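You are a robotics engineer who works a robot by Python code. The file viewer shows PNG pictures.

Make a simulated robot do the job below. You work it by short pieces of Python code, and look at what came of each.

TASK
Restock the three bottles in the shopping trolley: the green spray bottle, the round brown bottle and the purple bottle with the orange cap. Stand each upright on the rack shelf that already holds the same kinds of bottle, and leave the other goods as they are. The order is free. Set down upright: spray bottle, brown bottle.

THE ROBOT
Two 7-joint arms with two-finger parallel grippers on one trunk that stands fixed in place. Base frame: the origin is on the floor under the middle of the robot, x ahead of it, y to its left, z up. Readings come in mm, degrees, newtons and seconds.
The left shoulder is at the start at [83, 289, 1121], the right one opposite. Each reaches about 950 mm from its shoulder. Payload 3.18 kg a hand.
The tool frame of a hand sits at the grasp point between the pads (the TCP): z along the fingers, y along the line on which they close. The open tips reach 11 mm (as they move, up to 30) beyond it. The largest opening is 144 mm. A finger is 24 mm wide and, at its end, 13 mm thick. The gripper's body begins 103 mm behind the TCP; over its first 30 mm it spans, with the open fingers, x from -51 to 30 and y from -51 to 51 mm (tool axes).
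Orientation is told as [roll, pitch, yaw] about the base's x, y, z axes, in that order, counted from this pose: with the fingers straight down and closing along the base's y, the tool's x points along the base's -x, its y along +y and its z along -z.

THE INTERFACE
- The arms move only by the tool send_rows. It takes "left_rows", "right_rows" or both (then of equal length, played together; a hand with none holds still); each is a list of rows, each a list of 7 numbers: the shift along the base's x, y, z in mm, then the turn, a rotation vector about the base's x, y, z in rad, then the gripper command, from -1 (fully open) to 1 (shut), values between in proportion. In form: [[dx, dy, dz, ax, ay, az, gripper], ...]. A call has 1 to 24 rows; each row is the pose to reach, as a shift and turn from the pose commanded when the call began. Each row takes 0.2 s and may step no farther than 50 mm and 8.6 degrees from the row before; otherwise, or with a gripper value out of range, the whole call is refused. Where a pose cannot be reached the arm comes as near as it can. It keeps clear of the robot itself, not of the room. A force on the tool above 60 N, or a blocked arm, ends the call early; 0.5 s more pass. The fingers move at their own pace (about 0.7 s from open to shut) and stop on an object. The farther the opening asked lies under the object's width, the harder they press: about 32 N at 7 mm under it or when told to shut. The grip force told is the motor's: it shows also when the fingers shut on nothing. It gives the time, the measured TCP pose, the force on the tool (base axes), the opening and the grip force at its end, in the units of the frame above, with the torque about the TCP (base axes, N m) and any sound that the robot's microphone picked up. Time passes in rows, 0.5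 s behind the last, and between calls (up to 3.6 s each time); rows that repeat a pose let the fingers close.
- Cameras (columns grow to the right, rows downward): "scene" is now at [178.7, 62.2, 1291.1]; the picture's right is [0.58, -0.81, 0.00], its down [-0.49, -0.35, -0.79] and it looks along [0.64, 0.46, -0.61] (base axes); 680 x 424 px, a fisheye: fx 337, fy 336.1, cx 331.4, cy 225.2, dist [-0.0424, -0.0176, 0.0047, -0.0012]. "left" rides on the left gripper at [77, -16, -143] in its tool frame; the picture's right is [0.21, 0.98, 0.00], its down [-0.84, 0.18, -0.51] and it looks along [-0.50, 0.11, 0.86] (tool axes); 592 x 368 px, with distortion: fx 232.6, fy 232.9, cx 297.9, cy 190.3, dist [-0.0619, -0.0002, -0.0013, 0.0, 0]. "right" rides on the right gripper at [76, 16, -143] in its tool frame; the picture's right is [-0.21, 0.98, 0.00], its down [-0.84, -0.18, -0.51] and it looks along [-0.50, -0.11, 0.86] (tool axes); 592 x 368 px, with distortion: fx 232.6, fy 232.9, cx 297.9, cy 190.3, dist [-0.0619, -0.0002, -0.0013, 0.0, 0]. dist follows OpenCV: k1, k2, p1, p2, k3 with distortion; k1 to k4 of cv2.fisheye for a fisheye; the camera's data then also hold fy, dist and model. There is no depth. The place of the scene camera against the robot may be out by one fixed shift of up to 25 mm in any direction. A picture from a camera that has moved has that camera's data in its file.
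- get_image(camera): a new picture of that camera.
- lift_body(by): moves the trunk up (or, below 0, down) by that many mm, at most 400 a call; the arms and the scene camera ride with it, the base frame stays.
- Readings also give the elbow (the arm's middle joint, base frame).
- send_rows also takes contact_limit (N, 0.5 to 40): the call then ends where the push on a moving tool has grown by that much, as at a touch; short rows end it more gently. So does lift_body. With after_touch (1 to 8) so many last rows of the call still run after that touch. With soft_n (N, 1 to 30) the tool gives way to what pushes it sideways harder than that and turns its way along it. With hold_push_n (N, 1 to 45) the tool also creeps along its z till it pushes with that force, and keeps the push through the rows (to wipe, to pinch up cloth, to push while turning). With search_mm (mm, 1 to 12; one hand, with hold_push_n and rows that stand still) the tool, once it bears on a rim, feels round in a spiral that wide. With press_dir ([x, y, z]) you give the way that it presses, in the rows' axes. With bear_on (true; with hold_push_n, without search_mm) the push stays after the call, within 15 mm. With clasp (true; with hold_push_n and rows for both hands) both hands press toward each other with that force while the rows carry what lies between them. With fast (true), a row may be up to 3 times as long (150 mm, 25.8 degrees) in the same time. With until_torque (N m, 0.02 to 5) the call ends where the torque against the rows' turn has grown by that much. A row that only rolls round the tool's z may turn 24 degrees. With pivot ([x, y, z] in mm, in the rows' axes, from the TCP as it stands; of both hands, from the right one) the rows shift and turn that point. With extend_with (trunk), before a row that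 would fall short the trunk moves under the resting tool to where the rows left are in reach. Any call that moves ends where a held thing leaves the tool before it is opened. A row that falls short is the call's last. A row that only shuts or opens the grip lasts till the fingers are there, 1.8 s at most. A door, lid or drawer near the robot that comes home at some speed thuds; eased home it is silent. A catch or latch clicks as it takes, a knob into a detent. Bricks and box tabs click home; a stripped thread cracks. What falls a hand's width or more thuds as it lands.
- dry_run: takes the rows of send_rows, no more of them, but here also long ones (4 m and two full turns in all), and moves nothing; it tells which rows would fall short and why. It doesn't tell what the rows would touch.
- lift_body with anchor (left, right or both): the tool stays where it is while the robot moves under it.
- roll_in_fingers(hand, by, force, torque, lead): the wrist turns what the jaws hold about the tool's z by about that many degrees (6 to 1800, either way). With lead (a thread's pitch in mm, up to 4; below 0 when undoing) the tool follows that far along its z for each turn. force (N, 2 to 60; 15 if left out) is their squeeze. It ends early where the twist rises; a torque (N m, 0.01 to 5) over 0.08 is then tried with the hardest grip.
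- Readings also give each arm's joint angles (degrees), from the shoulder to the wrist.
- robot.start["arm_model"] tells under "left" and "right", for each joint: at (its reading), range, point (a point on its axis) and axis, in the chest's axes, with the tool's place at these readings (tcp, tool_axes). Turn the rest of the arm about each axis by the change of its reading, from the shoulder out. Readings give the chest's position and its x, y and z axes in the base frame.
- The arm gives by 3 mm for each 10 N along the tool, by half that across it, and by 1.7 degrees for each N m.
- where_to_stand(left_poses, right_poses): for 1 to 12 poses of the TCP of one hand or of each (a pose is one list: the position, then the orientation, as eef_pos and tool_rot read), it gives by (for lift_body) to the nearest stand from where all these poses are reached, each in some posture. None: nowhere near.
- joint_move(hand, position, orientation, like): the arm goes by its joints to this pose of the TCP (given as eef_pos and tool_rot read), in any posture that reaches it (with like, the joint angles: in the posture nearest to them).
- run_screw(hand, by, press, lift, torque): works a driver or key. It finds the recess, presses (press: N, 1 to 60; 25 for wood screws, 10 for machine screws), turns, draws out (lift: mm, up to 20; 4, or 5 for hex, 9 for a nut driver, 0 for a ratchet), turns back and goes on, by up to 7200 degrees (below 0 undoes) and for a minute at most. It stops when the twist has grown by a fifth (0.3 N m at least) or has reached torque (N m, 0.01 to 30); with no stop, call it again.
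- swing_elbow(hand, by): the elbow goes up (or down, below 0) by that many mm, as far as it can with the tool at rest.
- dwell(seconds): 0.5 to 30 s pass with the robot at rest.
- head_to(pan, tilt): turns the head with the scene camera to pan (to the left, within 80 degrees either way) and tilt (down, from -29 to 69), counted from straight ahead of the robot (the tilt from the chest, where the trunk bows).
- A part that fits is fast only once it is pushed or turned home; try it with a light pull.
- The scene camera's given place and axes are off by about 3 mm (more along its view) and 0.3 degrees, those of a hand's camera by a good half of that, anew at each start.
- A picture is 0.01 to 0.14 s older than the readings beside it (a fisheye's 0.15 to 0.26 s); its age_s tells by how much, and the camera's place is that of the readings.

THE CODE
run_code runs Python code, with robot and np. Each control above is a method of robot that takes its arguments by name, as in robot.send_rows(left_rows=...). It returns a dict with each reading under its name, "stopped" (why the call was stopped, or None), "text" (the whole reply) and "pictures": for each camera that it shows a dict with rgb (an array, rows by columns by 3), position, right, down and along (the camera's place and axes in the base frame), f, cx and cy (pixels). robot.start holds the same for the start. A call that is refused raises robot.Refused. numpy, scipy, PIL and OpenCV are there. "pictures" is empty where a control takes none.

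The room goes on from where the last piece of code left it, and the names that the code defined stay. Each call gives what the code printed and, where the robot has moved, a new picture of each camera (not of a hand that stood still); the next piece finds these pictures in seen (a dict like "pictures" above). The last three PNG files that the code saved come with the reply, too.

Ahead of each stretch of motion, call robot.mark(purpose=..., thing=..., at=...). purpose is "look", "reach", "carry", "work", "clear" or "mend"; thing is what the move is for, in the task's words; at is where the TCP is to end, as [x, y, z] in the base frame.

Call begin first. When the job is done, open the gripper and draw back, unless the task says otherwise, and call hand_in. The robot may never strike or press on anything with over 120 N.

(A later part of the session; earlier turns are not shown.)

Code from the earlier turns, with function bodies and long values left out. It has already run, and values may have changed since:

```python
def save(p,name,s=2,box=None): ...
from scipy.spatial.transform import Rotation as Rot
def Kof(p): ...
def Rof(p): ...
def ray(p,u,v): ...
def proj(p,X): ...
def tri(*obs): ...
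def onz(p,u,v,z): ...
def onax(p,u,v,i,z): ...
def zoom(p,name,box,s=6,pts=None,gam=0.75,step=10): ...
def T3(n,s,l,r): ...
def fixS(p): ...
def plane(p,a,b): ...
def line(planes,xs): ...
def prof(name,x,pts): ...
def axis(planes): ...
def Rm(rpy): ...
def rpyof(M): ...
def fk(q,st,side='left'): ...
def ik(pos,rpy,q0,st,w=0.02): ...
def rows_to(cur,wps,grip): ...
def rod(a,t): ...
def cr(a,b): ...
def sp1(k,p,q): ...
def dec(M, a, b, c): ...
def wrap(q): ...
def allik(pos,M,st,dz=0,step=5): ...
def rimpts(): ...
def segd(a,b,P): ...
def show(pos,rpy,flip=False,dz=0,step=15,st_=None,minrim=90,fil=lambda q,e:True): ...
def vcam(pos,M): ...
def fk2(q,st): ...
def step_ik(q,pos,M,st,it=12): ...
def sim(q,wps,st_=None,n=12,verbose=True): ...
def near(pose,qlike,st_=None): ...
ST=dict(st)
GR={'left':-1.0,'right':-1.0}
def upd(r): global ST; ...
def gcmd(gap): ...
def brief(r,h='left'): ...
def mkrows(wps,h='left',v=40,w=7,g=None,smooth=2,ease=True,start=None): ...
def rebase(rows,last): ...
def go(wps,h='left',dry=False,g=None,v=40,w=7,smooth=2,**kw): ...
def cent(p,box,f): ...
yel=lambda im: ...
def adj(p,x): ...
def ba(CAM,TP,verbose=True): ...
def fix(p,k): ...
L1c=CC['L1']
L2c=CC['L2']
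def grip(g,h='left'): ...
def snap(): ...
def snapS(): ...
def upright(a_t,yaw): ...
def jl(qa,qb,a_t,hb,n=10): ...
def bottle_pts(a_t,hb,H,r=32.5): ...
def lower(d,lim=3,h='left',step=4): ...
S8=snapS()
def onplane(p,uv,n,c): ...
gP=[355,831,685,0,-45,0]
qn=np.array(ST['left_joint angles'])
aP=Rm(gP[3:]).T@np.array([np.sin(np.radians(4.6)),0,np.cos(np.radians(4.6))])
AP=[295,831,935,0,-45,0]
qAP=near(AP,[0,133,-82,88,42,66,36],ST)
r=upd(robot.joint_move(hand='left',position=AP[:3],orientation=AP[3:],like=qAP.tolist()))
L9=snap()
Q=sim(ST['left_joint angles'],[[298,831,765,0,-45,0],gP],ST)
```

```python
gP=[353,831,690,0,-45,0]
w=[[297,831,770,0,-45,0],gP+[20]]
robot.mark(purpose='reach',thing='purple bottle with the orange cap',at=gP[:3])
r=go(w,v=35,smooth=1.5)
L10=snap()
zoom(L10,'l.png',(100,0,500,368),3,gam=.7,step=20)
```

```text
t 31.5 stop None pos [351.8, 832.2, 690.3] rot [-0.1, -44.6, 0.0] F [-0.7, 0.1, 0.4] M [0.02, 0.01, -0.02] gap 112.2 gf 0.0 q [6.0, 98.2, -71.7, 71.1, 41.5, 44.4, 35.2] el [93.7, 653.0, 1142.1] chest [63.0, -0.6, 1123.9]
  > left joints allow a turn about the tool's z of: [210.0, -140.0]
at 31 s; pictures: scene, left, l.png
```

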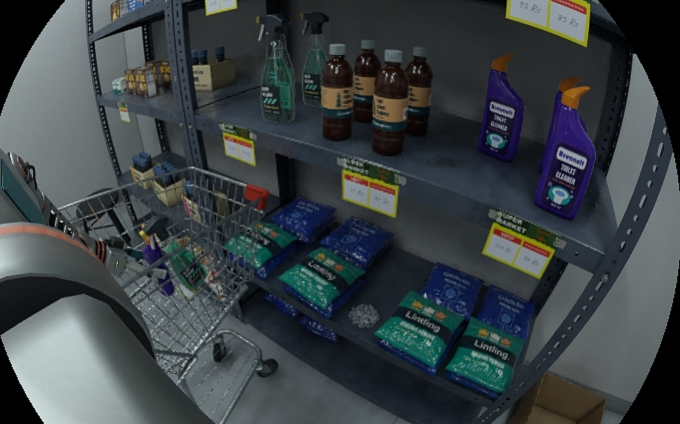

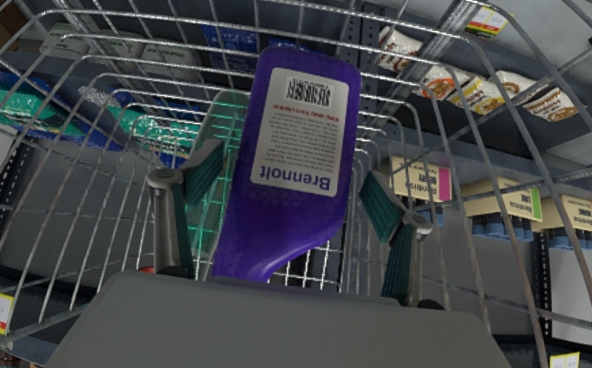

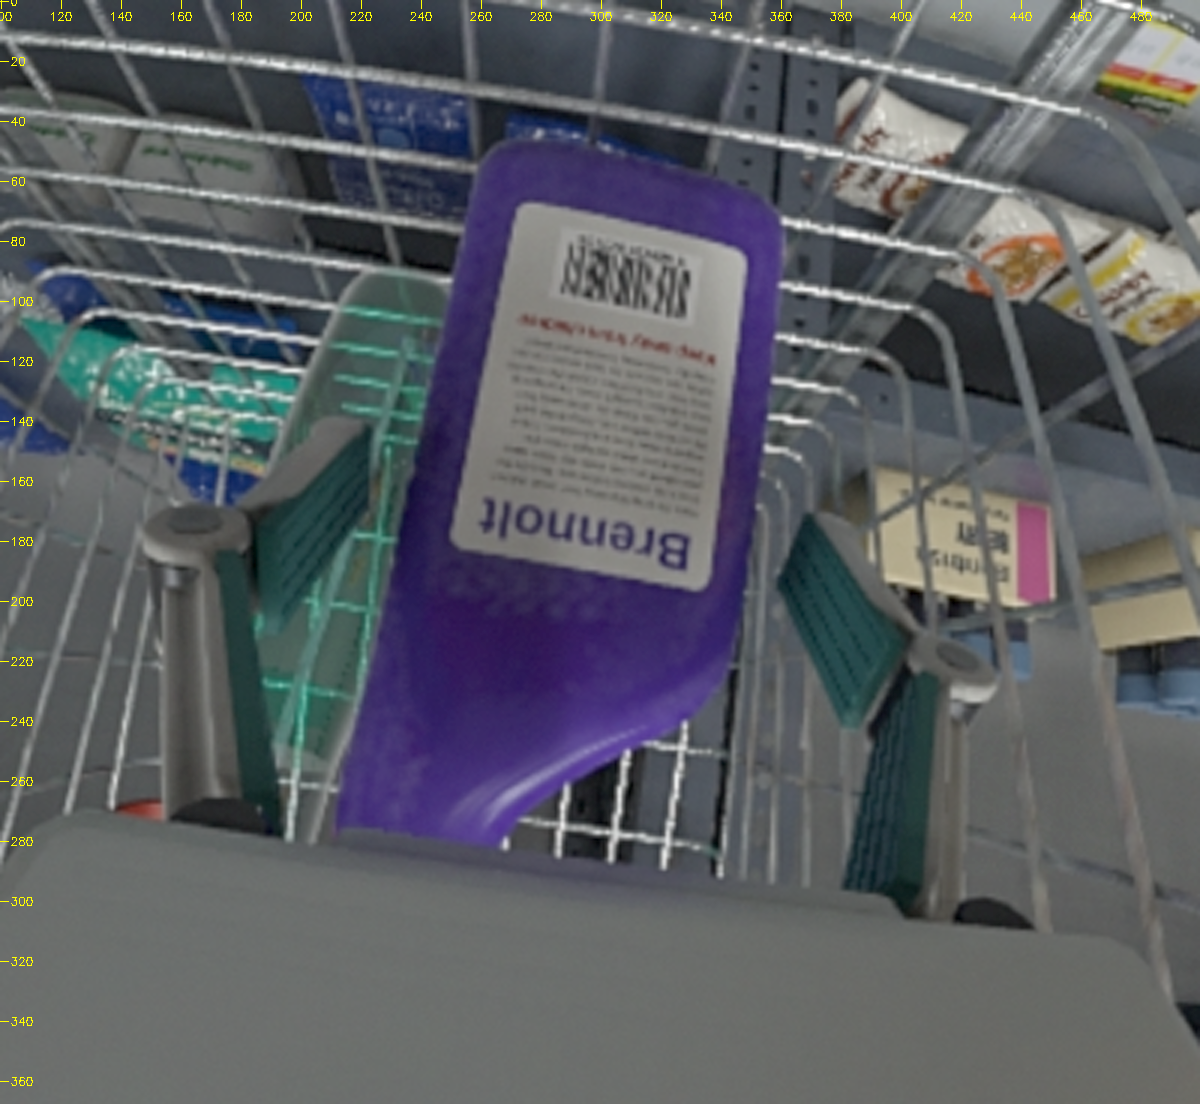

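```python
M=Rm(ST['left_tool_rot']);p=np.array(ST['left_eef_pos'])
for uv,s in [((222.5,141),-1),((222,168),-1),((186,175),-1),((190,211),-1),((369,171),1),((359.5,192),1),((382,241),1),((402,215),1)]:
    X=onplane(L10,uv,M[:,1],M[:,1]@p+s*56.1);print(uv,M.T@(X-p),X)
for k,uv,o in [('bl',(272,66.5),(L2c,392.3,8.7)),('br',(349,84),(L2c,424,26)),('tl',(249,181),(L2c,388.2,61)),('tr',(335.5,197),(L2c,422.5,78.5))]:print(k,*tri((L10,*uv),o))
```

```text
(222.5, 141) [ 14.4 -56.1  12.5] [350.3 776.1 671.4]
(222, 168) [ -8.6 -56.1  15.2] [368.6 776.1 685.6]
(186, 175) [ 19.4 -56.1 -50.8] [302.2 776.2 712.9]
(190, 211) [ -4.2 -56.1 -47.6] [321.3 776.2 727.3]
(369, 171) [12.6 56.1 14.8] [353.3 888.3 670.8]
(359.5, 192) [-8.  56.1 16.7] [369.3 888.3 684. ]
(382, 241) [ -7.2  56.1 -42.7] [327.  888.4 725.7]
(402, 215) [ 16.7  56.1 -47.7] [306.5 888.4 712.4]
bl [337.4 799.9 609. ] [0.6 0.6]
br [336.3 859.4 608.4] [1.8 1.8]
tl [344.6 800.7 698.2] [0.5 0.5]
tr [343.8 860.6 698.6] [0.5 0.5]
at 31 s; pictures: none, as the robot has not moved
```

```python
robot.mark(purpose='reach',thing='purple bottle with the orange cap',at=[363,831,690])
r=upd(robot.send_rows(left_rows=[[6,-.5,0,0,0,0,GR['left']],[10.5,-1,0,0,0,0,GR['left']],[10.5,-1,0,0,0,0,GR['left']],[10.5,-1,0,0,0,0,1],[10.5,-1,0,0,0,0,1],[10.5,-1,0,0,0,0,1],[10.5,-1,0,0,0,0,1]]));GR['left']=1.;brief(r)
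L11=snap()
zoom(L11,'l.png',(100,0,500,368),3,gam=.7,step=20)
qn=np.array(ST['left_joint angles'])
for path in ([[345,838,725,0,-45,0],[335,845,800,0,-45,3],[345,850,900,0,-45,15],[400,830,1000,0,-47,30],[470,740,1100,0,-48,32],[540,560,1140,0,-49.6,15],[590,350,1140,0,-49.6,-10],[620,200,1140,0,-49.6,-20],[718,155,1130,0,-49.6,-20]],
             [[345,838,725,0,-45,0],[335,845,800,0,-45,10],[350,830,900,0,-45,25],[410,790,1000,0,-45,35],[480,700,1100,0,-45,32],[540,560,1140,0,-47,15],[590,350,1140,0,-49.6,-10],[620,200,1140,0,-49.6,-20],[718,155,1130,0,-49.6,-20]]):
    print();sim(qn,path,ST);go(path,dry=True)
```

```text
t 33.6 stop None pos [363.3, 829.9, 691.8] rot [-0.1, -44.6, 0.1] F [-0.3, 0.4, 0.2] M [-0.02, 0.01, -0.02] gap 87.7 gf 31.7 q [6.1, 97.8, -69.8, 70.8, 39.9, 42.5, 37.4] el [95.1, 658.8, 1144.4] chest [63.0, -0.6, 1123.9]
  > left joints allow a turn about the tool's z of: [210.0, -140.0]

345 838 725 0 -45 0 | q 6 103 -74 74 42 47 35 | err 0 mg 44 rim 121 dq 5 el 94 649 1173 wr 168 838 903
335 845 800 0 -45 3 | q 7 114 -77 82 46 49 37 | err 0 mg 33 rim 124 dq 11 el 95 633 1240 wr 158 836 978
345 850 900 0 -45 15 | q 6 129 -75 93 56 42 46 | err 0 mg 18 rim 139 dq 15 el 102 589 1327 wr 174 804 1077
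400 830 1000 0 -47 30 | q 2 146 -66 104 74 27 59 | err 0 mg 1 rim 196 dq 18 el 132 517 1401 wr 241 738 1171
470 740 1100 0 -48 32 | q 20 146 -47 107 -29 14 167 | err 30 mg 1 rim 303 dq 116 el 47 511 1408 wr 304 674 1262
540 560 1140 0 -49.6 15 | q 23 146 -30 115 -33 19 167 | err 51 mg 1 rim 364 dq 18 el 40 505 1412 wr 351 570 1298
590 350 1140 0 -49.6 -10 | q 12 146 -5 121 -31 17 167 | err 50 mg 1 rim 375 dq 25 el 100 494 1422 wr 408 431 1300
620 200 1140 0 -49.6 -20 | q -3 146 16 117 -30 17 167 | err 69 mg 1 rim 406 dq 20 el 175 485 1414 wr 459 344 1297
718 155 1130 0 -49.6 -20 | q -24 146 33 97 -40 25 167 | err 89 mg 1 rim 428 dq 22 el 277 478 1365 wr 565 321 1287
30 rows: left hand would fall short: row 6, 7, 8, 9, 10, 11, 12, 13, 14, 15 (row 6: joint 2, 7 at its end (1 is at the shoulder); short by 26.0 mm and 1.0 degrees; another posture of the arm reaches the last pose; with extend_with the robot looks for a place from which the rows are in reach)

345 838 725 0 -45 0 | q 6 103 -74 74 42 47 35 | err 0 mg 44 rim 121 dq 5 el 94 649 1173 wr 168 838 903
335 845 800 0 -45 10 | q 9 116 -78 87 55 42 36 | err 0 mg 31 rim 124 dq 14 el 90 629 1251 wr 160 814 978
350 830 900 0 -45 25 | q 12 132 -73 104 76 26 40 | err 0 mg 15 rim 141 dq 20 el 82 577 1344 wr 189 755 1078
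410 790 1000 0 -45 35 | q 12 145 -59 112 89 5 55 | err 0 mg 1 rim 206 dq 24 el 85 516 1406 wr 265 688 1178
480 700 1100 0 -45 32 | q 24 146 -37 114 113 -26 50 | err 3 mg 1 rim 303 dq 50 el 34 508 1408 wr 330 606 1278
540 560 1140 0 -47 15 | q 23 145 -20 120 118 -30 47 | err 0 mg 1 rim 366 dq 17 el 41 504 1412 wr 363 512 1311
590 350 1140 0 -49.6 -10 | q 11 146 3 125 114 -22 46 | err 0 mg 1 rim 378 dq 23 el 106 490 1424 wr 402 383 1303
620 200 1140 0 -49.6 -20 | q -8 146 31 121 103 -32 66 | err 0 mg 1 rim 410 dq 28 el 201 478 1409 wr 440 265 1303
718 155 1130 0 -49.6 -20 | q -35 146 56 102 100 -48 66 | err 0 mg 1 rim 409 dq 27 el 316 470 1335 wr 538 220 1293
30 rows: every row is in reach
at 34 s; pictures: scene, left, l.png
```

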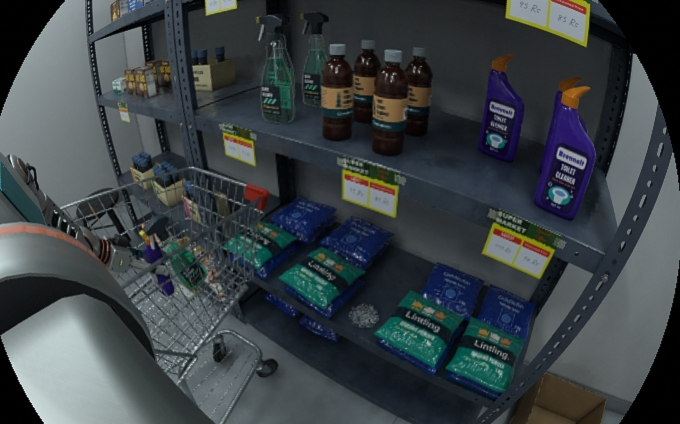

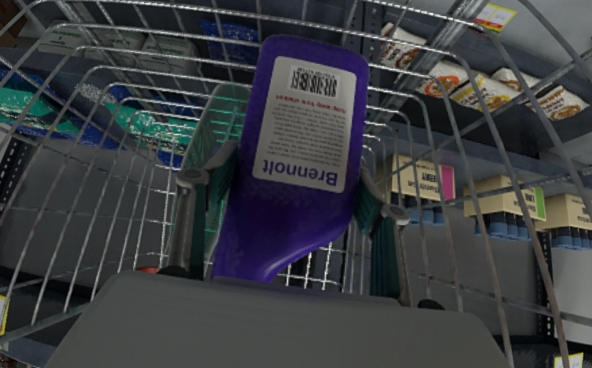

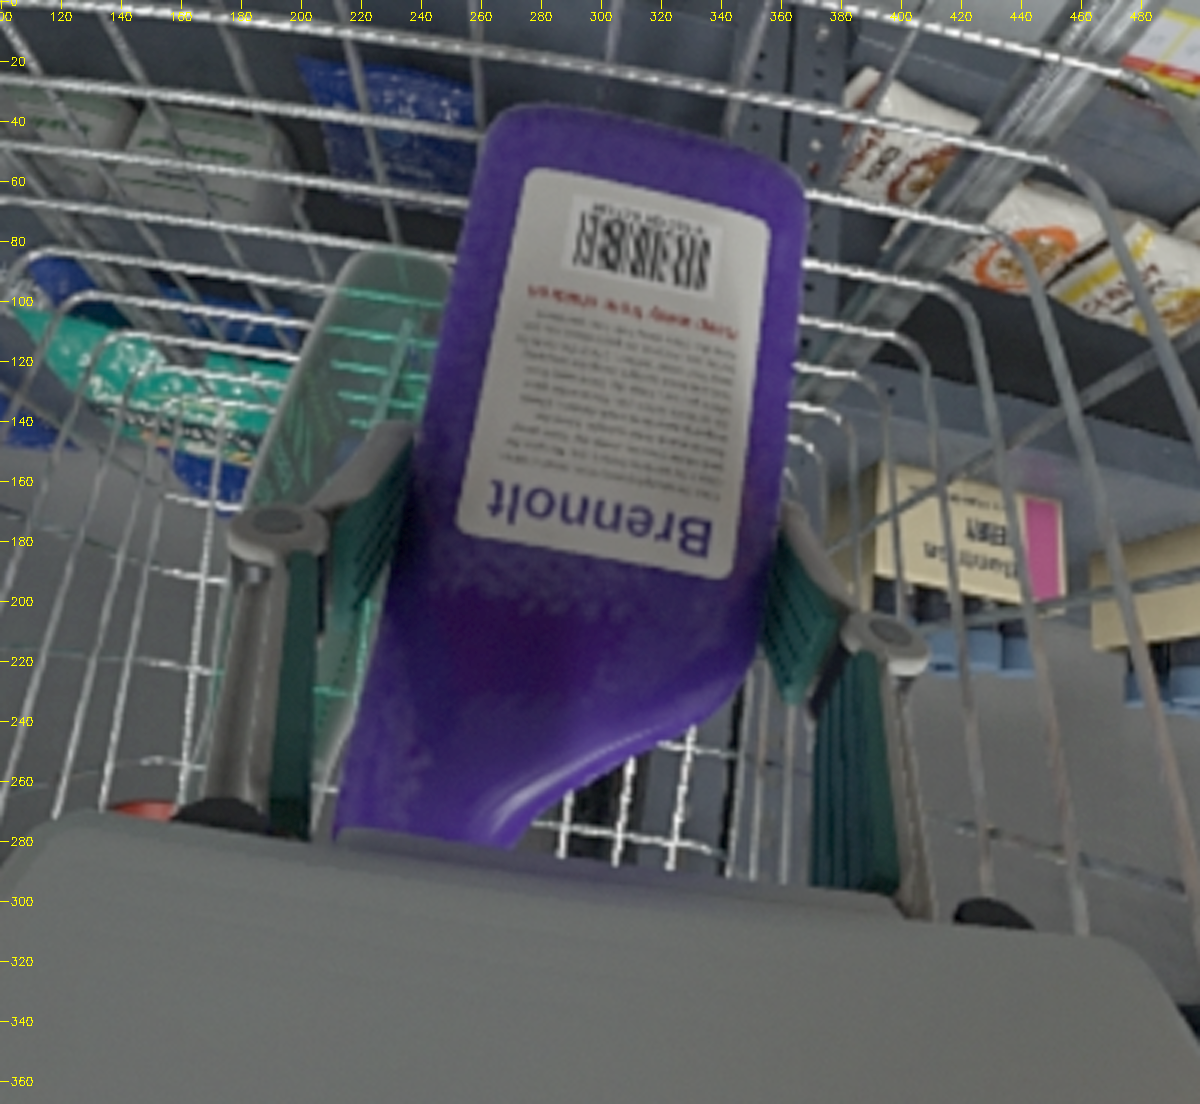

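```python
Mg=Rm([-0.1,-44.6,0.1]);aP=Mg.T@np.array([np.sin(np.radians(4.6)),0,np.cos(np.radians(4.6))])
uP=upright(aP,-20);print(uP)
liftP=[[348,838,722,0,-45,0,20],[330,850,790,0,-45,2],[335,850,880,0,-45,12]]
carP=[[360,835,940,0,-45,28],[415,790,1020,0,-45,37],[480,700,1105,0,-45,34],[540,560,1145,0,-47,15],[590,350,1145,0,-49,-10],[612,200,1145]+uP]
sim(qn,[x[:6] for x in liftP]+carP+[[718,155,1130]+uP],ST);go(liftP+carP+[[718,155,1130]+uP],dry=True)
```

```text
[-0.11227369798306343, -49.199992373520686, -20.0]
348 838 722 0 -45 0 | q 6 102 -73 73 42 47 35 | err 0 mg 45 rim 121 dq 5 el 95 650 1169 wr 171 838 900
330 850 790 0 -45 2 | q 6 112 -77 79 44 51 36 | err 0 mg 35 rim 123 dq 10 el 95 637 1228 wr 153 844 968
335 850 880 0 -45 12 | q 7 126 -77 91 53 45 43 | err 0 mg 21 rim 128 dq 14 el 98 599 1311 wr 161 813 1058
360 835 940 0 -45 28 | q 7 138 -71 104 75 27 49 | err 0 mg 9 rim 172 dq 22 el 104 553 1371 wr 203 752 1118
415 790 1020 0 -45 37 | q 14 146 -57 111 -20 2 167 | err 2 mg 1 rim 240 dq 124 el 73 513 1408 wr 273 685 1197
480 700 1105 0 -45 34 | q 20 146 -44 106 -30 21 167 | err 56 mg 1 rim 318 dq 19 el 51 510 1409 wr 319 664 1276
540 560 1145 0 -47 15 | q 22 146 -27 112 -37 26 167 | err 56 mg 1 rim 371 dq 16 el 44 504 1413 wr 360 571 1316
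590 350 1145 0 -49 -10 | q 12 146 -4 120 -33 19 167 | err 49 mg 1 rim 379 dq 24 el 99 493 1422 wr 410 430 1308
612 200 1145 -0.11227369798306343 -49.199992373520686 -20.0 | q -1 146 16 118 -31 18 167 | err 68 mg 1 rim 406 dq 19 el 167 485 1417 wr 452 343 1305
718 155 1130 -0.11227369798306343 -49.199992373520686 -20.0 | q -25 146 34 96 -42 27 167 | err 87 mg 1 rim 427 dq 24 el 278 477 1364 wr 567 319 1291
32 rows: left hand would fall short: row 6, 7, 8, 9, 10, 11, 12, 13, 14, 15, 16 (row 6: joint 2 at its end (1 is at the shoulder); short by 17.0 mm and 1.0 degrees; another posture of the arm reaches the last pose; with extend_with the robot looks for a place from which the rows are in reach)
at 34 s; pictures: scene
```

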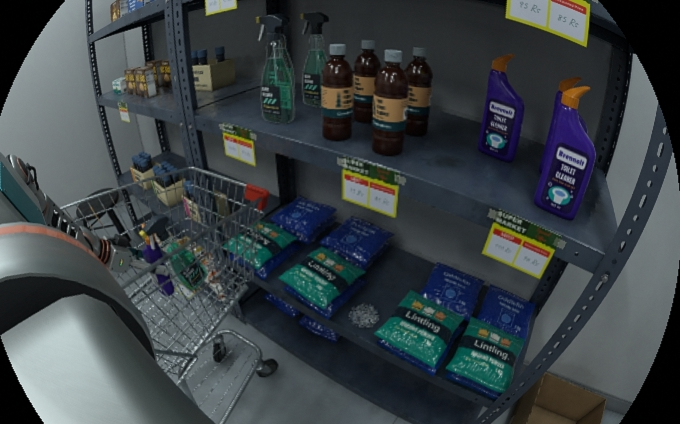

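```python
for yy in (40,44,48):
    liftP=[[348,838,722,0,-45,0,20],[330,850,790,0,-45,2],[335,850,880,0,-45,15]]
    carP=[[360,832,945,0,-45,yy-10],[410,780,1020,0,-45,yy],[480,690,1105,0,-45,yy-10],[540,560,1145,0,-47,15],[590,350,1145,0,-49,-10],[612,200,1145]+uP]
    print(yy);sim(qn,[x[:6] for x in liftP]+carP+[[718,155,1130]+uP],ST);go(liftP+carP+[[718,155,1130]+uP],dry=True)
```

```text
40
348 838 722 0 -45 0 | q 6 102 -73 73 42 47 35 | err 0 mg 45 rim 121 dq 5 el 95 650 1169 wr 171 838 900
330 850 790 0 -45 2 | q 6 112 -77 79 44 51 36 | err 0 mg 35 rim 123 dq 10 el 95 637 1228 wr 153 844 968
335 850 880 0 -45 15 | q 7 127 -77 93 57 41 43 | err 0 mg 20 rim 129 dq 15 el 96 597 1315 wr 164 804 1057
360 832 945 0 -45 30 | q 7 139 -70 106 78 24 48 | err 0 mg 8 rim 173 dq 21 el 101 548 1377 wr 206 743 1123
410 780 1020 0 -45 40 | q 17 146 -55 114 82 -7 70 | err 9 mg 1 rim 244 dq 167 el 62 513 1407 wr 272 674 1198
480 690 1105 0 -45 30 | q 26 145 -37 115 114 -28 48 | err 0 mg 1 rim 309 dq 32 el 25 511 1404 wr 326 601 1283
540 560 1145 0 -47 15 | q 23 146 -20 119 119 -30 45 | err 0 mg 1 rim 362 dq 17 el 39 503 1413 wr 363 512 1316
590 350 1145 0 -49 -10 | q 11 146 4 124 118 -23 43 | err 0 mg 1 rim 378 dq 24 el 105 490 1424 wr 403 383 1310
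612 200 1145 -0.11227369798306343 -49.199992373520686 -20.0 | q -7 146 31 121 106 -33 64 | err 0 mg 1 rim 409 dq 27 el 193 478 1412 wr 434 265 1309
718 155 1130 -0.11227369798306343 -49.199992373520686 -20.0 | q -35 146 56 101 101 -49 65 | err 0 mg 1 rim 408 dq 29 el 316 470 1335 wr 540 220 1294
31 rows: every row is in reach
44
348 838 722 0 -45 0 | q 6 102 -73 73 42 47 35 | err 0 mg 45 rim 121 dq 5 el 95 650 1169 wr 171 838 900
330 850 790 0 -45 2 | q 6 112 -77 79 44 51 36 | err 0 mg 35 rim 123 dq 10 el 95 637 1228 wr 153 844 968
335 850 880 0 -45 15 | q 7 127 -77 93 57 41 43 | err 0 mg 20 rim 129 dq 15 el 96 597 1315 wr 164 804 1057
360 832 945 0 -45 34 | q 9 139 -69 108 89 18 43 | err 0 mg 8 rim 174 dq 32 el 95 547 1378 wr 213 733 1123
410 780 1020 0 -45 44 | q 13 146 -57 112 160 1 -7 | err 28 mg 1 rim 249 dq 75 el 81 514 1407 wr 271 684 1186
480 690 1105 0 -45 34 | q 24 146 -35 116 109 -30 58 | err 19 mg 1 rim 310 dq 114 el 32 507 1409 wr 333 591 1283
540 560 1145 0 -47 15 | q 25 143 -19 119 117 -34 49 | err 0 mg 1 rim 366 dq 16 el 36 517 1402 wr 363 512 1316
590 350 1145 0 -49 -10 | q 11 143 6 124 115 -27 47 | err 0 mg 4 rim 367 dq 24 el 106 503 1415 wr 403 383 1310
612 200 1145 -0.11227369798306343 -49.199992373520686 -20.0 | q -7 146 32 121 105 -33 64 | err 0 mg 1 rim 405 dq 26 el 194 480 1411 wr 434 265 1309
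718 155 1130 -0.11227369798306343 -49.199992373520686 -20.0 | q -35 146 56 101 101 -49 65 | err 0 mg 1 rim 407 dq 29 el 317 471 1333 wr 540 220 1294
32 rows: every row is in reach
48
348 838 722 0 -45 0 | q 6 102 -73 73 42 47 35 | err 0 mg 45 rim 121 dq 5 el 95 650 1169 wr 171 838 900
330 850 790 0 -45 2 | q 6 112 -77 79 44 51 36 | err 0 mg 35 rim 123 dq 10 el 95 637 1228 wr 153 844 968
335 850 880 0 -45 15 | q 7 127 -77 93 57 41 43 | err 0 mg 20 rim 129 dq 15 el 96 597 1315 wr 164 804 1057
360 832 945 0 -45 38 | q 7 140 -67 109 103 17 35 | err 0 mg 7 rim 174 dq 45 el 104 542 1383 wr 220 723 1123
410 780 1020 0 -45 48 | q 17 144 -53 113 78 -13 83 | err 32 mg 1 rim 254 dq 131 el 80 513 1409 wr 283 678 1196
480 690 1105 0 -45 38 | q 23 146 -33 117 105 -34 68 | err 0 mg 1 rim 303 dq 35 el 37 506 1410 wr 340 581 1283
540 560 1145 0 -47 15 | q 26 140 -18 119 114 -38 51 | err 0 mg 1 rim 355 dq 17 el 34 530 1390 wr 363 512 1316
590 350 1145 0 -49 -10 | q 10 141 7 124 113 -29 49 | err 0 mg 6 rim 356 dq 25 el 108 515 1406 wr 403 383 1310
612 200 1145 -0.11227369798306343 -49.199992373520686 -20.0 | q -7 145 32 121 105 -34 65 | err 0 mg 2 rim 398 dq 25 el 195 481 1410 wr 434 265 1309
718 155 1130 -0.11227369798306343 -49.199992373520686 -20.0 | q -36 146 57 101 101 -50 65 | err 0 mg 1 rim 406 dq 29 el 317 472 1332 wr 540 220 1294
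33 rows: every row is in reach
at 34 s; pictures: scene
```

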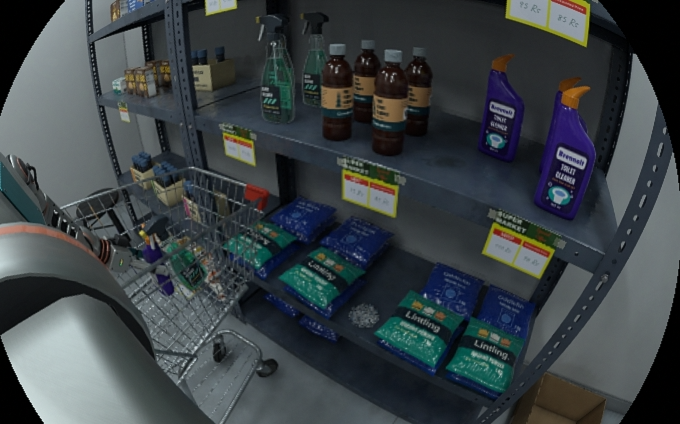

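```python
PP=[605,205,1150]+uP
qPP=near(PP,[-20,141,48,121,102,-48,68],ST);print(qPP)
for last in ([350,845,990,0,-45,15],[350,850,1020,0,-45,10],[360,835,1000,0,-45,25]):
    Q=sim(qn,[[348,838,722,0,-45,0],[330,850,790,0,-45,0],[332,852,880,0,-45,5],last],ST);jl(Q[-1],qPP,aP,115)
```

```text
[-15.8 134.6  46.2 122.  103.5 -50.   69.3]
348 838 722 0 -45 0 | q 6 102 -73 73 42 47 35 | err 0 mg 45 rim 121 dq 5 el 95 650 1169 wr 171 838 900
330 850 790 0 -45 0 | q 6 111 -77 77 41 53 36 | err 0 mg 36 rim 117 dq 9 el 96 638 1224 wr 153 850 968
332 852 880 0 -45 5 | q 6 124 -78 85 44 53 42 | err 0 mg 23 rim 121 dq 13 el 101 607 1298 wr 155 836 1058
350 845 990 0 -45 15 | q 2 141 -76 94 50 50 55 | err 0 mg 6 rim 170 dq 17 el 123 542 1380 wr 179 799 1167
   0.10 [433. 806. 982.] tilt 2 bottom [429. 805. 867.] el [ 137.  543. 1376.] wr [ 253.  768. 1153.]
   0.20 [507. 754. 980.] tilt 1 bottom [507. 752. 865.] el [ 150.  543. 1373.] wr [ 320.  726. 1145.]
   0.30 [570. 691. 985.] tilt 2 bottom [572. 688. 870.] el [ 163.  543. 1370.] wr [ 378.  674. 1146.]
   0.40 [619. 619. 995.] tilt 3 bottom [622. 614. 880.] el [ 174.  541. 1368.] wr [ 425.  615. 1154.]
   0.50 [ 653.  543. 1011.] tilt 4 bottom [656. 536. 896.] el [ 185.  539. 1365.] wr [ 459.  551. 1169.]
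   0.60 [ 672.  465. 1032.] tilt 4 bottom [674. 456. 917.] el [ 194.  537. 1364.] wr [ 479.  486. 1191.]
   0.70 [ 675.  389. 1057.] tilt 4 bottom [675. 380. 942.] el [ 201.  535. 1362.] wr [ 485.  423. 1218.]
   0.80 [ 663.  318. 1086.] tilt 4 bottom [663. 311. 971.] el [ 208.  533. 1361.] wr [ 478.  365. 1249.]
   0.90 [ 639.  256. 1117.] tilt 2 bottom [ 638.  252. 1002.] el [ 213.  532. 1359.] wr [ 458.  313. 1281.]
code28:11: RuntimeWarning: invalid value encountered in arccos
  P,M,_=fk2(qa+(qb-qa)*t,ST);a=M@a_t;print('   %.2f'%t,P[-1].round(),'tilt %.0f'%np.degrees(np.arccos(a[2])),'bottom',(P[-1]-hb*a).round(),'el',P[3].round(),'wr',P[5].round())
   1.00 [ 605.  205. 1150.] tilt nan bottom [ 605.  205. 1035.] el [ 217.  531. 1358.] wr [ 427.  270. 1314.]
348 838 722 0 -45 0 | q 6 102 -73 73 42 47 35 | err 0 mg 45 rim 121 dq 5 el 95 650 1169 wr 171 838 900
330 850 790 0 -45 0 | q 6 111 -77 77 41 53 36 | err 0 mg 36 rim 117 dq 9 el 96 638 1224 wr 153 850 968
332 852 880 0 -45 5 | q 6 124 -78 85 44 53 42 | err 0 mg 23 rim 121 dq 13 el 101 607 1298 wr 155 836 1058
350 850 1020 0 -45 10 | q 1 141 -77 89 42 60 56 | err 0 mg 6 rim 171 dq 17 el 125 540 1381 wr 175 819 1198
   0.10 [ 437.  814. 1010.] tilt 1 bottom [435. 814. 895.] el [ 139.  542. 1377.] wr [ 251.  789. 1177.]
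   0.20 [ 514.  764. 1006.] tilt 2 bottom [518. 764. 891.] el [ 152.  542. 1374.] wr [ 320.  746. 1164.]
   0.30 [ 580.  701. 1008.] tilt 4 bottom [587. 700. 893.] el [ 165.  541. 1371.] wr [ 380.  693. 1160.]
   0.40 [ 631.  630. 1016.] tilt 5 bottom [641. 626. 901.] el [ 176.  540. 1368.] wr [ 429.  631. 1164.]
   0.50 [ 667.  552. 1029.] tilt 6 bottom [676. 545. 915.] el [ 186.  538. 1366.] wr [ 464.  565. 1177.]
   0.60 [ 685.  472. 1047.] tilt 6 bottom [693. 463. 932.] el [ 195.  537. 1364.] wr [ 485.  497. 1196.]
   0.70 [ 687.  394. 1069.] tilt 6 bottom [692. 384. 954.] el [ 202.  535. 1362.] wr [ 491.  431. 1221.]
   0.80 [ 672.  321. 1094.] tilt 5 bottom [675. 312. 979.] el [ 209.  533. 1361.] wr [ 482.  369. 1251.]
   0.90 [ 644.  257. 1121.] tilt 3 bottom [ 644.  251. 1007.] el [ 213.  532. 1359.] wr [ 460.  315. 1282.]
   1.00 [ 605.  205. 1150.] tilt nan bottom [ 605.  205. 1035.] el [ 217.  531. 1358.] wr [ 427.  270. 1314.]
348 838 722 0 -45 0 | q 6 102 -73 73 42 47 35 | err 0 mg 45 rim 121 dq 5 el 95 650 1169 wr 171 838 900
330 850 790 0 -45 0 | q 6 111 -77 77 41 53 36 | err 0 mg 36 rim 117 dq 9 el 96 638 1224 wr 153 850 968
332 852 880 0 -45 5 | q 6 124 -78 85 44 53 42 | err 0 mg 23 rim 121 dq 13 el 101 607 1298 wr 155 836 1058
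360 835 1000 0 -45 25 | q 1 146 -73 102 62 39 59 | err 0 mg 1 rim 171 dq 22 el 133 516 1401 wr 199 760 1178
   0.10 [436. 790. 984.] tilt 4 bottom [430. 786. 870.] el [ 146.  520. 1396.] wr [ 269.  729. 1161.]
   0.20 [504. 733. 975.] tilt 4 bottom [498. 728. 861.] el [ 159.  522. 1390.] wr [ 331.  688. 1152.]
   0.30 [561. 667. 974.] tilt 5 bottom [554. 661. 859.] el [ 171.  524. 1385.] wr [ 384.  637. 1150.]
   0.40 [605. 595. 980.] tilt 5 bottom [599. 587. 865.] el [ 181.  525. 1380.] wr [ 427.  581. 1156.]
   0.50 [636. 520. 993.] tilt 6 bottom [629. 512. 879.] el [ 191.  526. 1376.] wr [ 457.  522. 1169.]
   0.60 [ 654.  445. 1014.] tilt 6 bottom [647. 437. 899.] el [ 199.  527. 1372.] wr [ 475.  462. 1189.]
   0.70 [ 658.  374. 1041.] tilt 5 bottom [651. 366. 927.] el [ 205.  527. 1368.] wr [ 480.  405. 1215.]
   0.80 [ 651.  309. 1074.] tilt 4 bottom [644. 303. 959.] el [ 210.  528. 1365.] wr [ 473.  353. 1246.]
   0.90 [ 632.  252. 1110.] tilt 3 bottom [628. 248. 996.] el [ 214.  529. 1361.] wr [ 455.  307. 1279.]
   1.00 [ 605.  205. 1150.] tilt nan bottom [ 605.  205. 1035.] el [ 217.  531. 1358.] wr [ 427.  270. 1314.]
at 34 s; pictures: none, as the robot has not moved
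```

```python
import time
def simrows(q,wps,start,v=20,w=3.5):
    rows=mkrows([list(x[:6]) for x in wps],v=v,w=w,smooth=4,start=start);p0=np.array(start[:3]);M0=Rm(start[3:]);q=np.array(q,float);Q=[q];E=[]
    for r in rows:
        q,e,P=step_ik(q,p0+r[:3],Rot.from_rotvec(r[3:6]).as_matrix()@M0,ST,it=4);Q.append(q);E.append(e)
    return np.array(Q),np.array(E)
s0=[332,852,880,0,-45,8]
q0=sim(qn,[[348,838,722,0,-45,0],[330,850,790,0,-45,0],s0],ST,verbose=False)[-1]
q0b=near(s0,q0+[15,0,0,0,0,0,0],ST)
def mk(x): return [[x[0],x[1],x[2],0,x[3],x[4]],[x[5],x[6],x[7],0,x[8],x[9]],[540,560,1145,0,-47,15]]
def cost(x):
    if x[2]<1000 or x[7]<1050 or x[0]<320 or x[0]>450 or x[5]>540:return 1e9
    c=0
    for q in(q0,q0b):
        Q,E=simrows(q,mk(x),s0);d=np.diff(Q,axis=0);c+=np.linalg.norm(d,axis=1).sum()+3*np.abs(d).max()+3*E.max()+(500 if Q[-1][4]<0 else 0)
    return c+2*(abs(x[3]+47)+abs(x[8]+47))
rng=np.random.default_rng(0);best=np.array([350,810,1000,-45,35,430,720,1090,-45,35.]);bc=cost(best);t0=time.time()
while time.time()-t0<40:
    x=best+rng.normal(size=10)*np.array([15,20,15,2,4]*2)*rng.choice([.4,1]);c=cost(x)
    if c<bc:best,bc=x,c
print(best,bc)
for q in(q0,q0b):
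    Q,E=simrows(q,mk(best),s0);print(Q[::3].round().astype(int),E.max())
```

```text
[ 387.2  842.3 1022.4  -48.    43.6  456.1  768.7 1125.1  -48.5   38.9] 350.07859385994266
[[  6 125 -78  88  48  50  43]
 [  6 131 -76  95  58  41  46]
 [  6 139 -72 102  71  30  50]
 [  5 145 -67 106  86  20  53]
 [ 18 145 -58 109  94  -4  57]
 [ 23 145 -51 109 106 -16  51]
 [ 25 146 -43 110 112 -24  49]
 [ 27 146 -37 113 113 -28  49]
 [ 27 146 -32 116 115 -29  48]
 [ 25 146 -26 118 117 -30  47]
 [ 23 145 -20 119 119 -31  46]] 0.18020536637877632
[[ 12 124 -79  88  43  46  47]
 [ 12 130 -76  95  53  36  51]
 [ 13 137 -71 102  66  24  55]
 [ 14 142 -65 106  81  10  58]
 [ 19 144 -58 109  93  -5  57]
 [ 23 145 -51 109 106 -16  51]
 [ 25 146 -43 110 112 -24  49]
 [ 27 146 -37 113 113 -28  49]
 [ 27 146 -32 116 115 -29  48]
 [ 25 146 -26 118 117 -30  47]
 [ 23 145 -20 119 119 -31  46]] 0.13029561793622965
at 34 s; pictures: none, as the robot has not moved
```

```python
robot.mark(purpose='carry',thing='purple bottle with the orange cap',at=[718,155,1122])
r=go([[349,837,720,0,-45,0,18],[330,850,790,0,-45,0],s0],v=35,smooth=1.5)
L12=snap();S12=snapS()
carP=[[387,842,1022,0,-48,43.5],[456,769,1125,0,-48.5,39],[540,560,1150,0,-48,15],[585,350,1148,0,-49,-10],[605,205,1148]+uP]
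go(carP,dry=True,v=45);go(carP+[[718,155,1130]+uP],dry=True,v=48)
zoom(L12,'l.png',(100,0,500,368),3,gam=.7,step=20)
```

```text
t 35.8 stop None pos [332.0, 853.9, 877.4] rot [-0.5, -44.9, 8.2] F [-0.9, -0.1, -5.3] M [0.02, 0.01, 0.02] gap 87.7 gf 32.0 q [5.4, 124.8, -78.1, 87.4, 48.0, 51.2, 42.2] el [103.5, 604.7, 1301.3] chest [65.1, 0.5, 1122.8]
  > left joints allow a turn about the tool's z of: [290.0, -150.0]
23 rows: every row is in reach
24 rows: every row is in reach
at 36 s; pictures: scene, left, l.png
```

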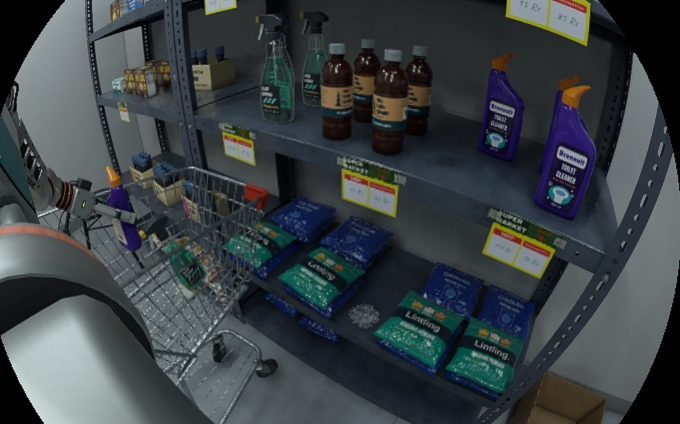

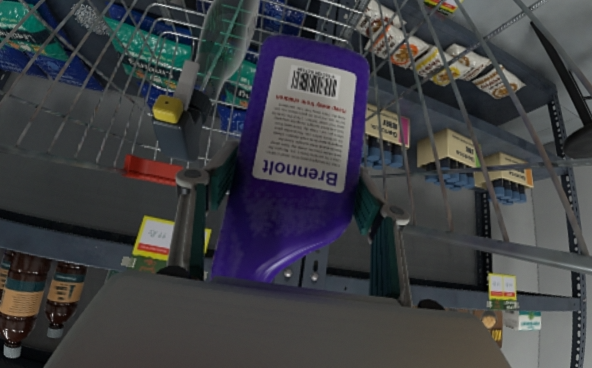

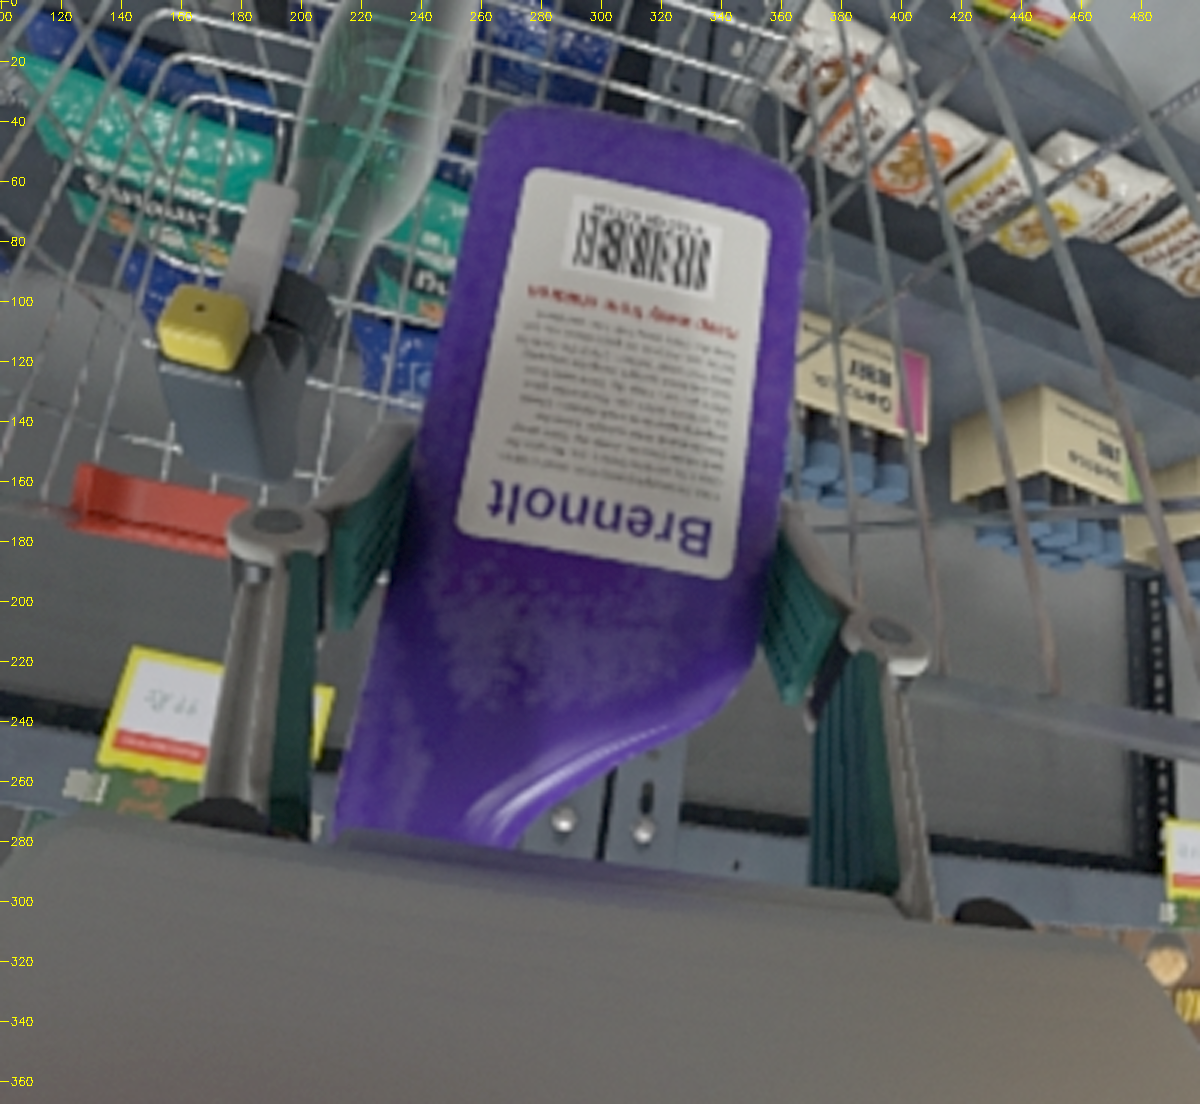

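```python
r=go(carP,v=45)
L13=snap();S13=snapS()
def purple_pts():
    M=Rm(ST['left_tool_rot']);p=np.array(ST['left_eef_pos']);Mg_=Rm([-0.1,-44.6,0.1]);pg=np.array([363.3,829.9,691.8])
    W=np.array([[337.4,799.9,609],[337,859.8,608.4],[344.6,800.7,698.2],[343.8,860.6,698.6],[374,832.5,816.2],[372.5,802,786],[336,786,580],[336,875,580],[377,786,577],[377,875,577]])
    return (W-pg)@Mg_@M.T+p
print(purple_pts())
zoom(S13,'s.png',(350,0,600,230),5,pts=purple_pts(),gam=.7)
zoom(L13,'l.png',(0,0,592,368),2.5,gam=.7,step=20,pts=purple_pts())
```

```text
t 41.0 stop None pos [604.3, 205.4, 1149.7] rot [0.5, -49.3, -20.6] F [-0.7, -0.3, -4.9] M [-0.02, 0.07, 0.01] gap 87.7 gf 31.6 q [-13.5, 136.6, 43.0, 122.3, 103.0, -47.0, 69.0] el [209.3, 523.9, 1369.6] chest [63.0, 0.1, 1124.5]
  > left joints allow a turn about the tool's z of: [240.0, -110.0]
[[ 576.3  184.4 1064.8]
 [ 596.7  240.7 1064.6]
 [ 576.2  184.6 1154.3]
 [ 596.2  241.1 1155.1]
 [ 605.3  206.9 1274.6]
 [ 595.8  178.1 1244.1]
 [ 572.5  171.2 1035.7]
 [ 603.2  254.7 1036.4]
 [ 611.   157.  1036.1]
 [ 641.8  240.5 1036.7]]
at 41 s; pictures: scene, left, s.png, l.png
```

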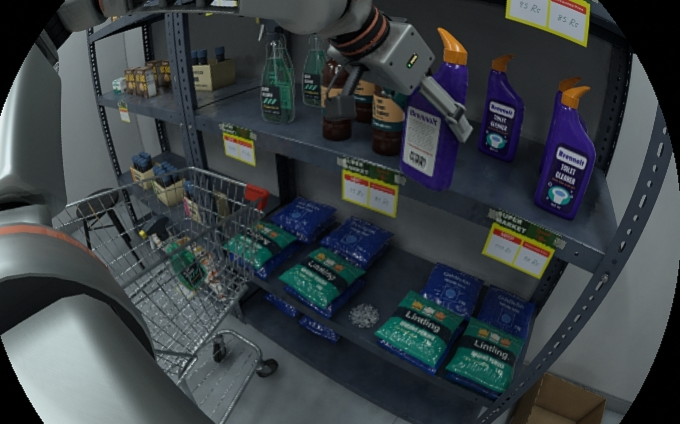

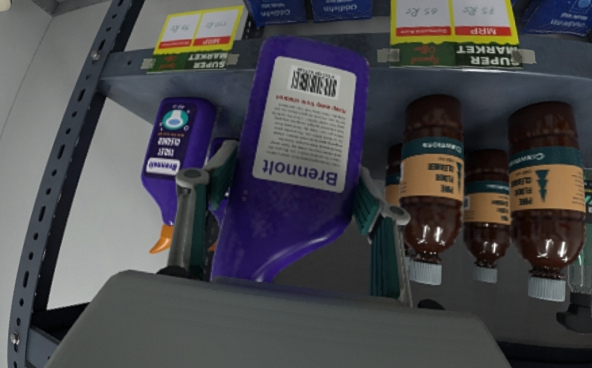

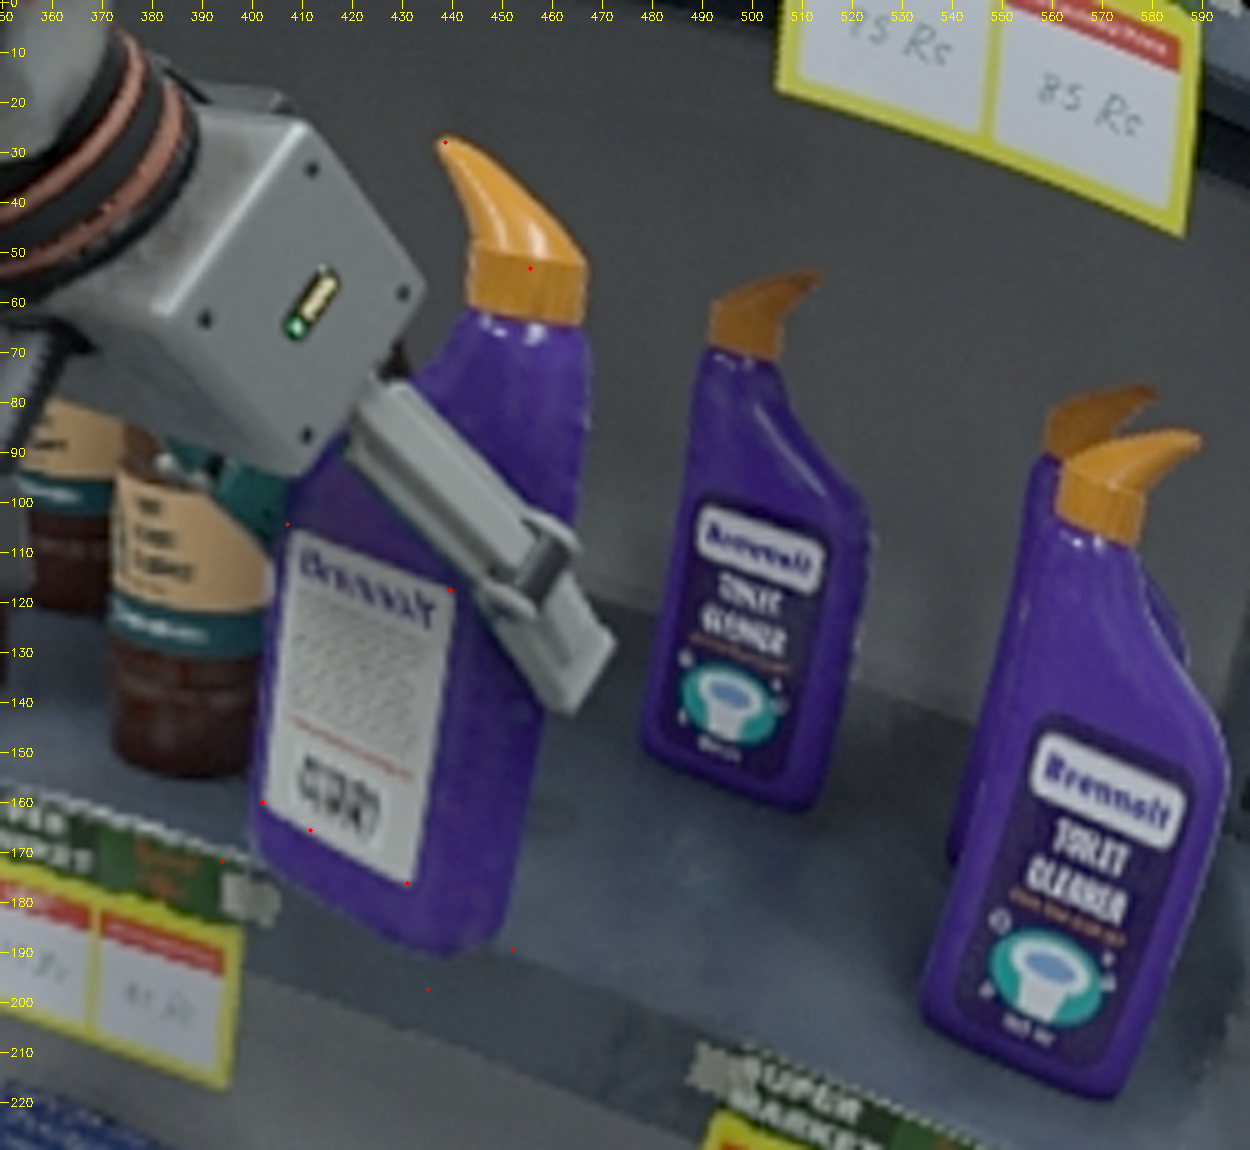

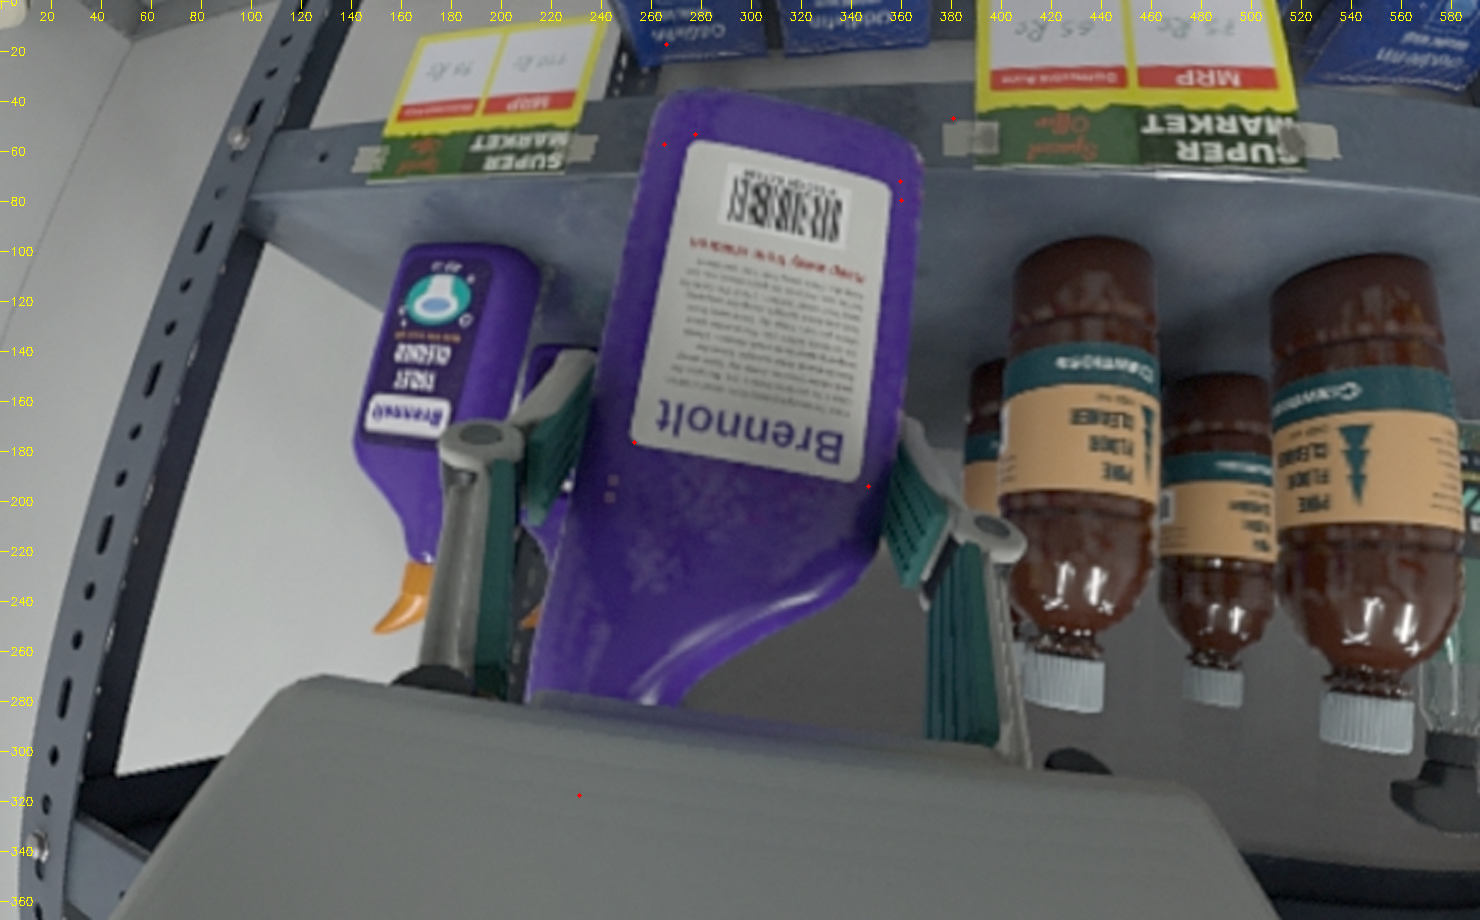

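```python
w=[[665,172,1142]+uP,[724,150,1135]+uP]
go(w+[[724,150,1112]+uP],dry=True,v=30)
robot.mark(purpose='carry',thing='purple bottle with the orange cap',at=[724,150,1119])
r=go(w,v=30)
r=lower(26,4,step=3.5)
L14=snap();S14=snapS()
zoom(S14,'s.png',(370,0,620,230),5,pts=purple_pts(),gam=.7)
```

```text
7 rows: every row is in reach
t 42.9 stop None pos [724.3, 149.2, 1135.2] rot [0.2, -49.4, -20.3] F [-1.1, -0.2, -5.8] M [0.03, 0.04, 0.03] gap 87.7 gf 31.0 q [-40.9, 144.9, 63.6, 99.5, 99.4, -55.1, 66.0] el [329.2, 471.9, 1315.4] chest [63.3, 0.7, 1126.5]
  > left joints allow a turn about the tool's z of: [240.0, -100.0]
t 45.0 stop stopped in row 8 (left hand): the force on the tool changed by as much as was asked; the commanded pose now lies on the row's line, as far along as the tool got pos [726.0, 148.3, 1117.8] rot [0.5, -49.4, -20.4] F [0.9, -0.6, -1.4] M [0.03, -0.03, -0.02] gap 87.7 gf 31.9 q [-41.5, 144.8, 62.9, 100.7, 96.6, -54.1, 67.8] el [335.8, 475.8, 1306.2] chest [63.9, 1.0, 1123.8]
  > left joints allow a turn about the tool's z of: [240.0, -100.0]
  > stopped in row 8 (left hand): the force on the tool changed by as much as was asked; the commanded pose now lies on the row's line, as far along as the tool got
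at 45 s; pictures: scene, left, s.png
```

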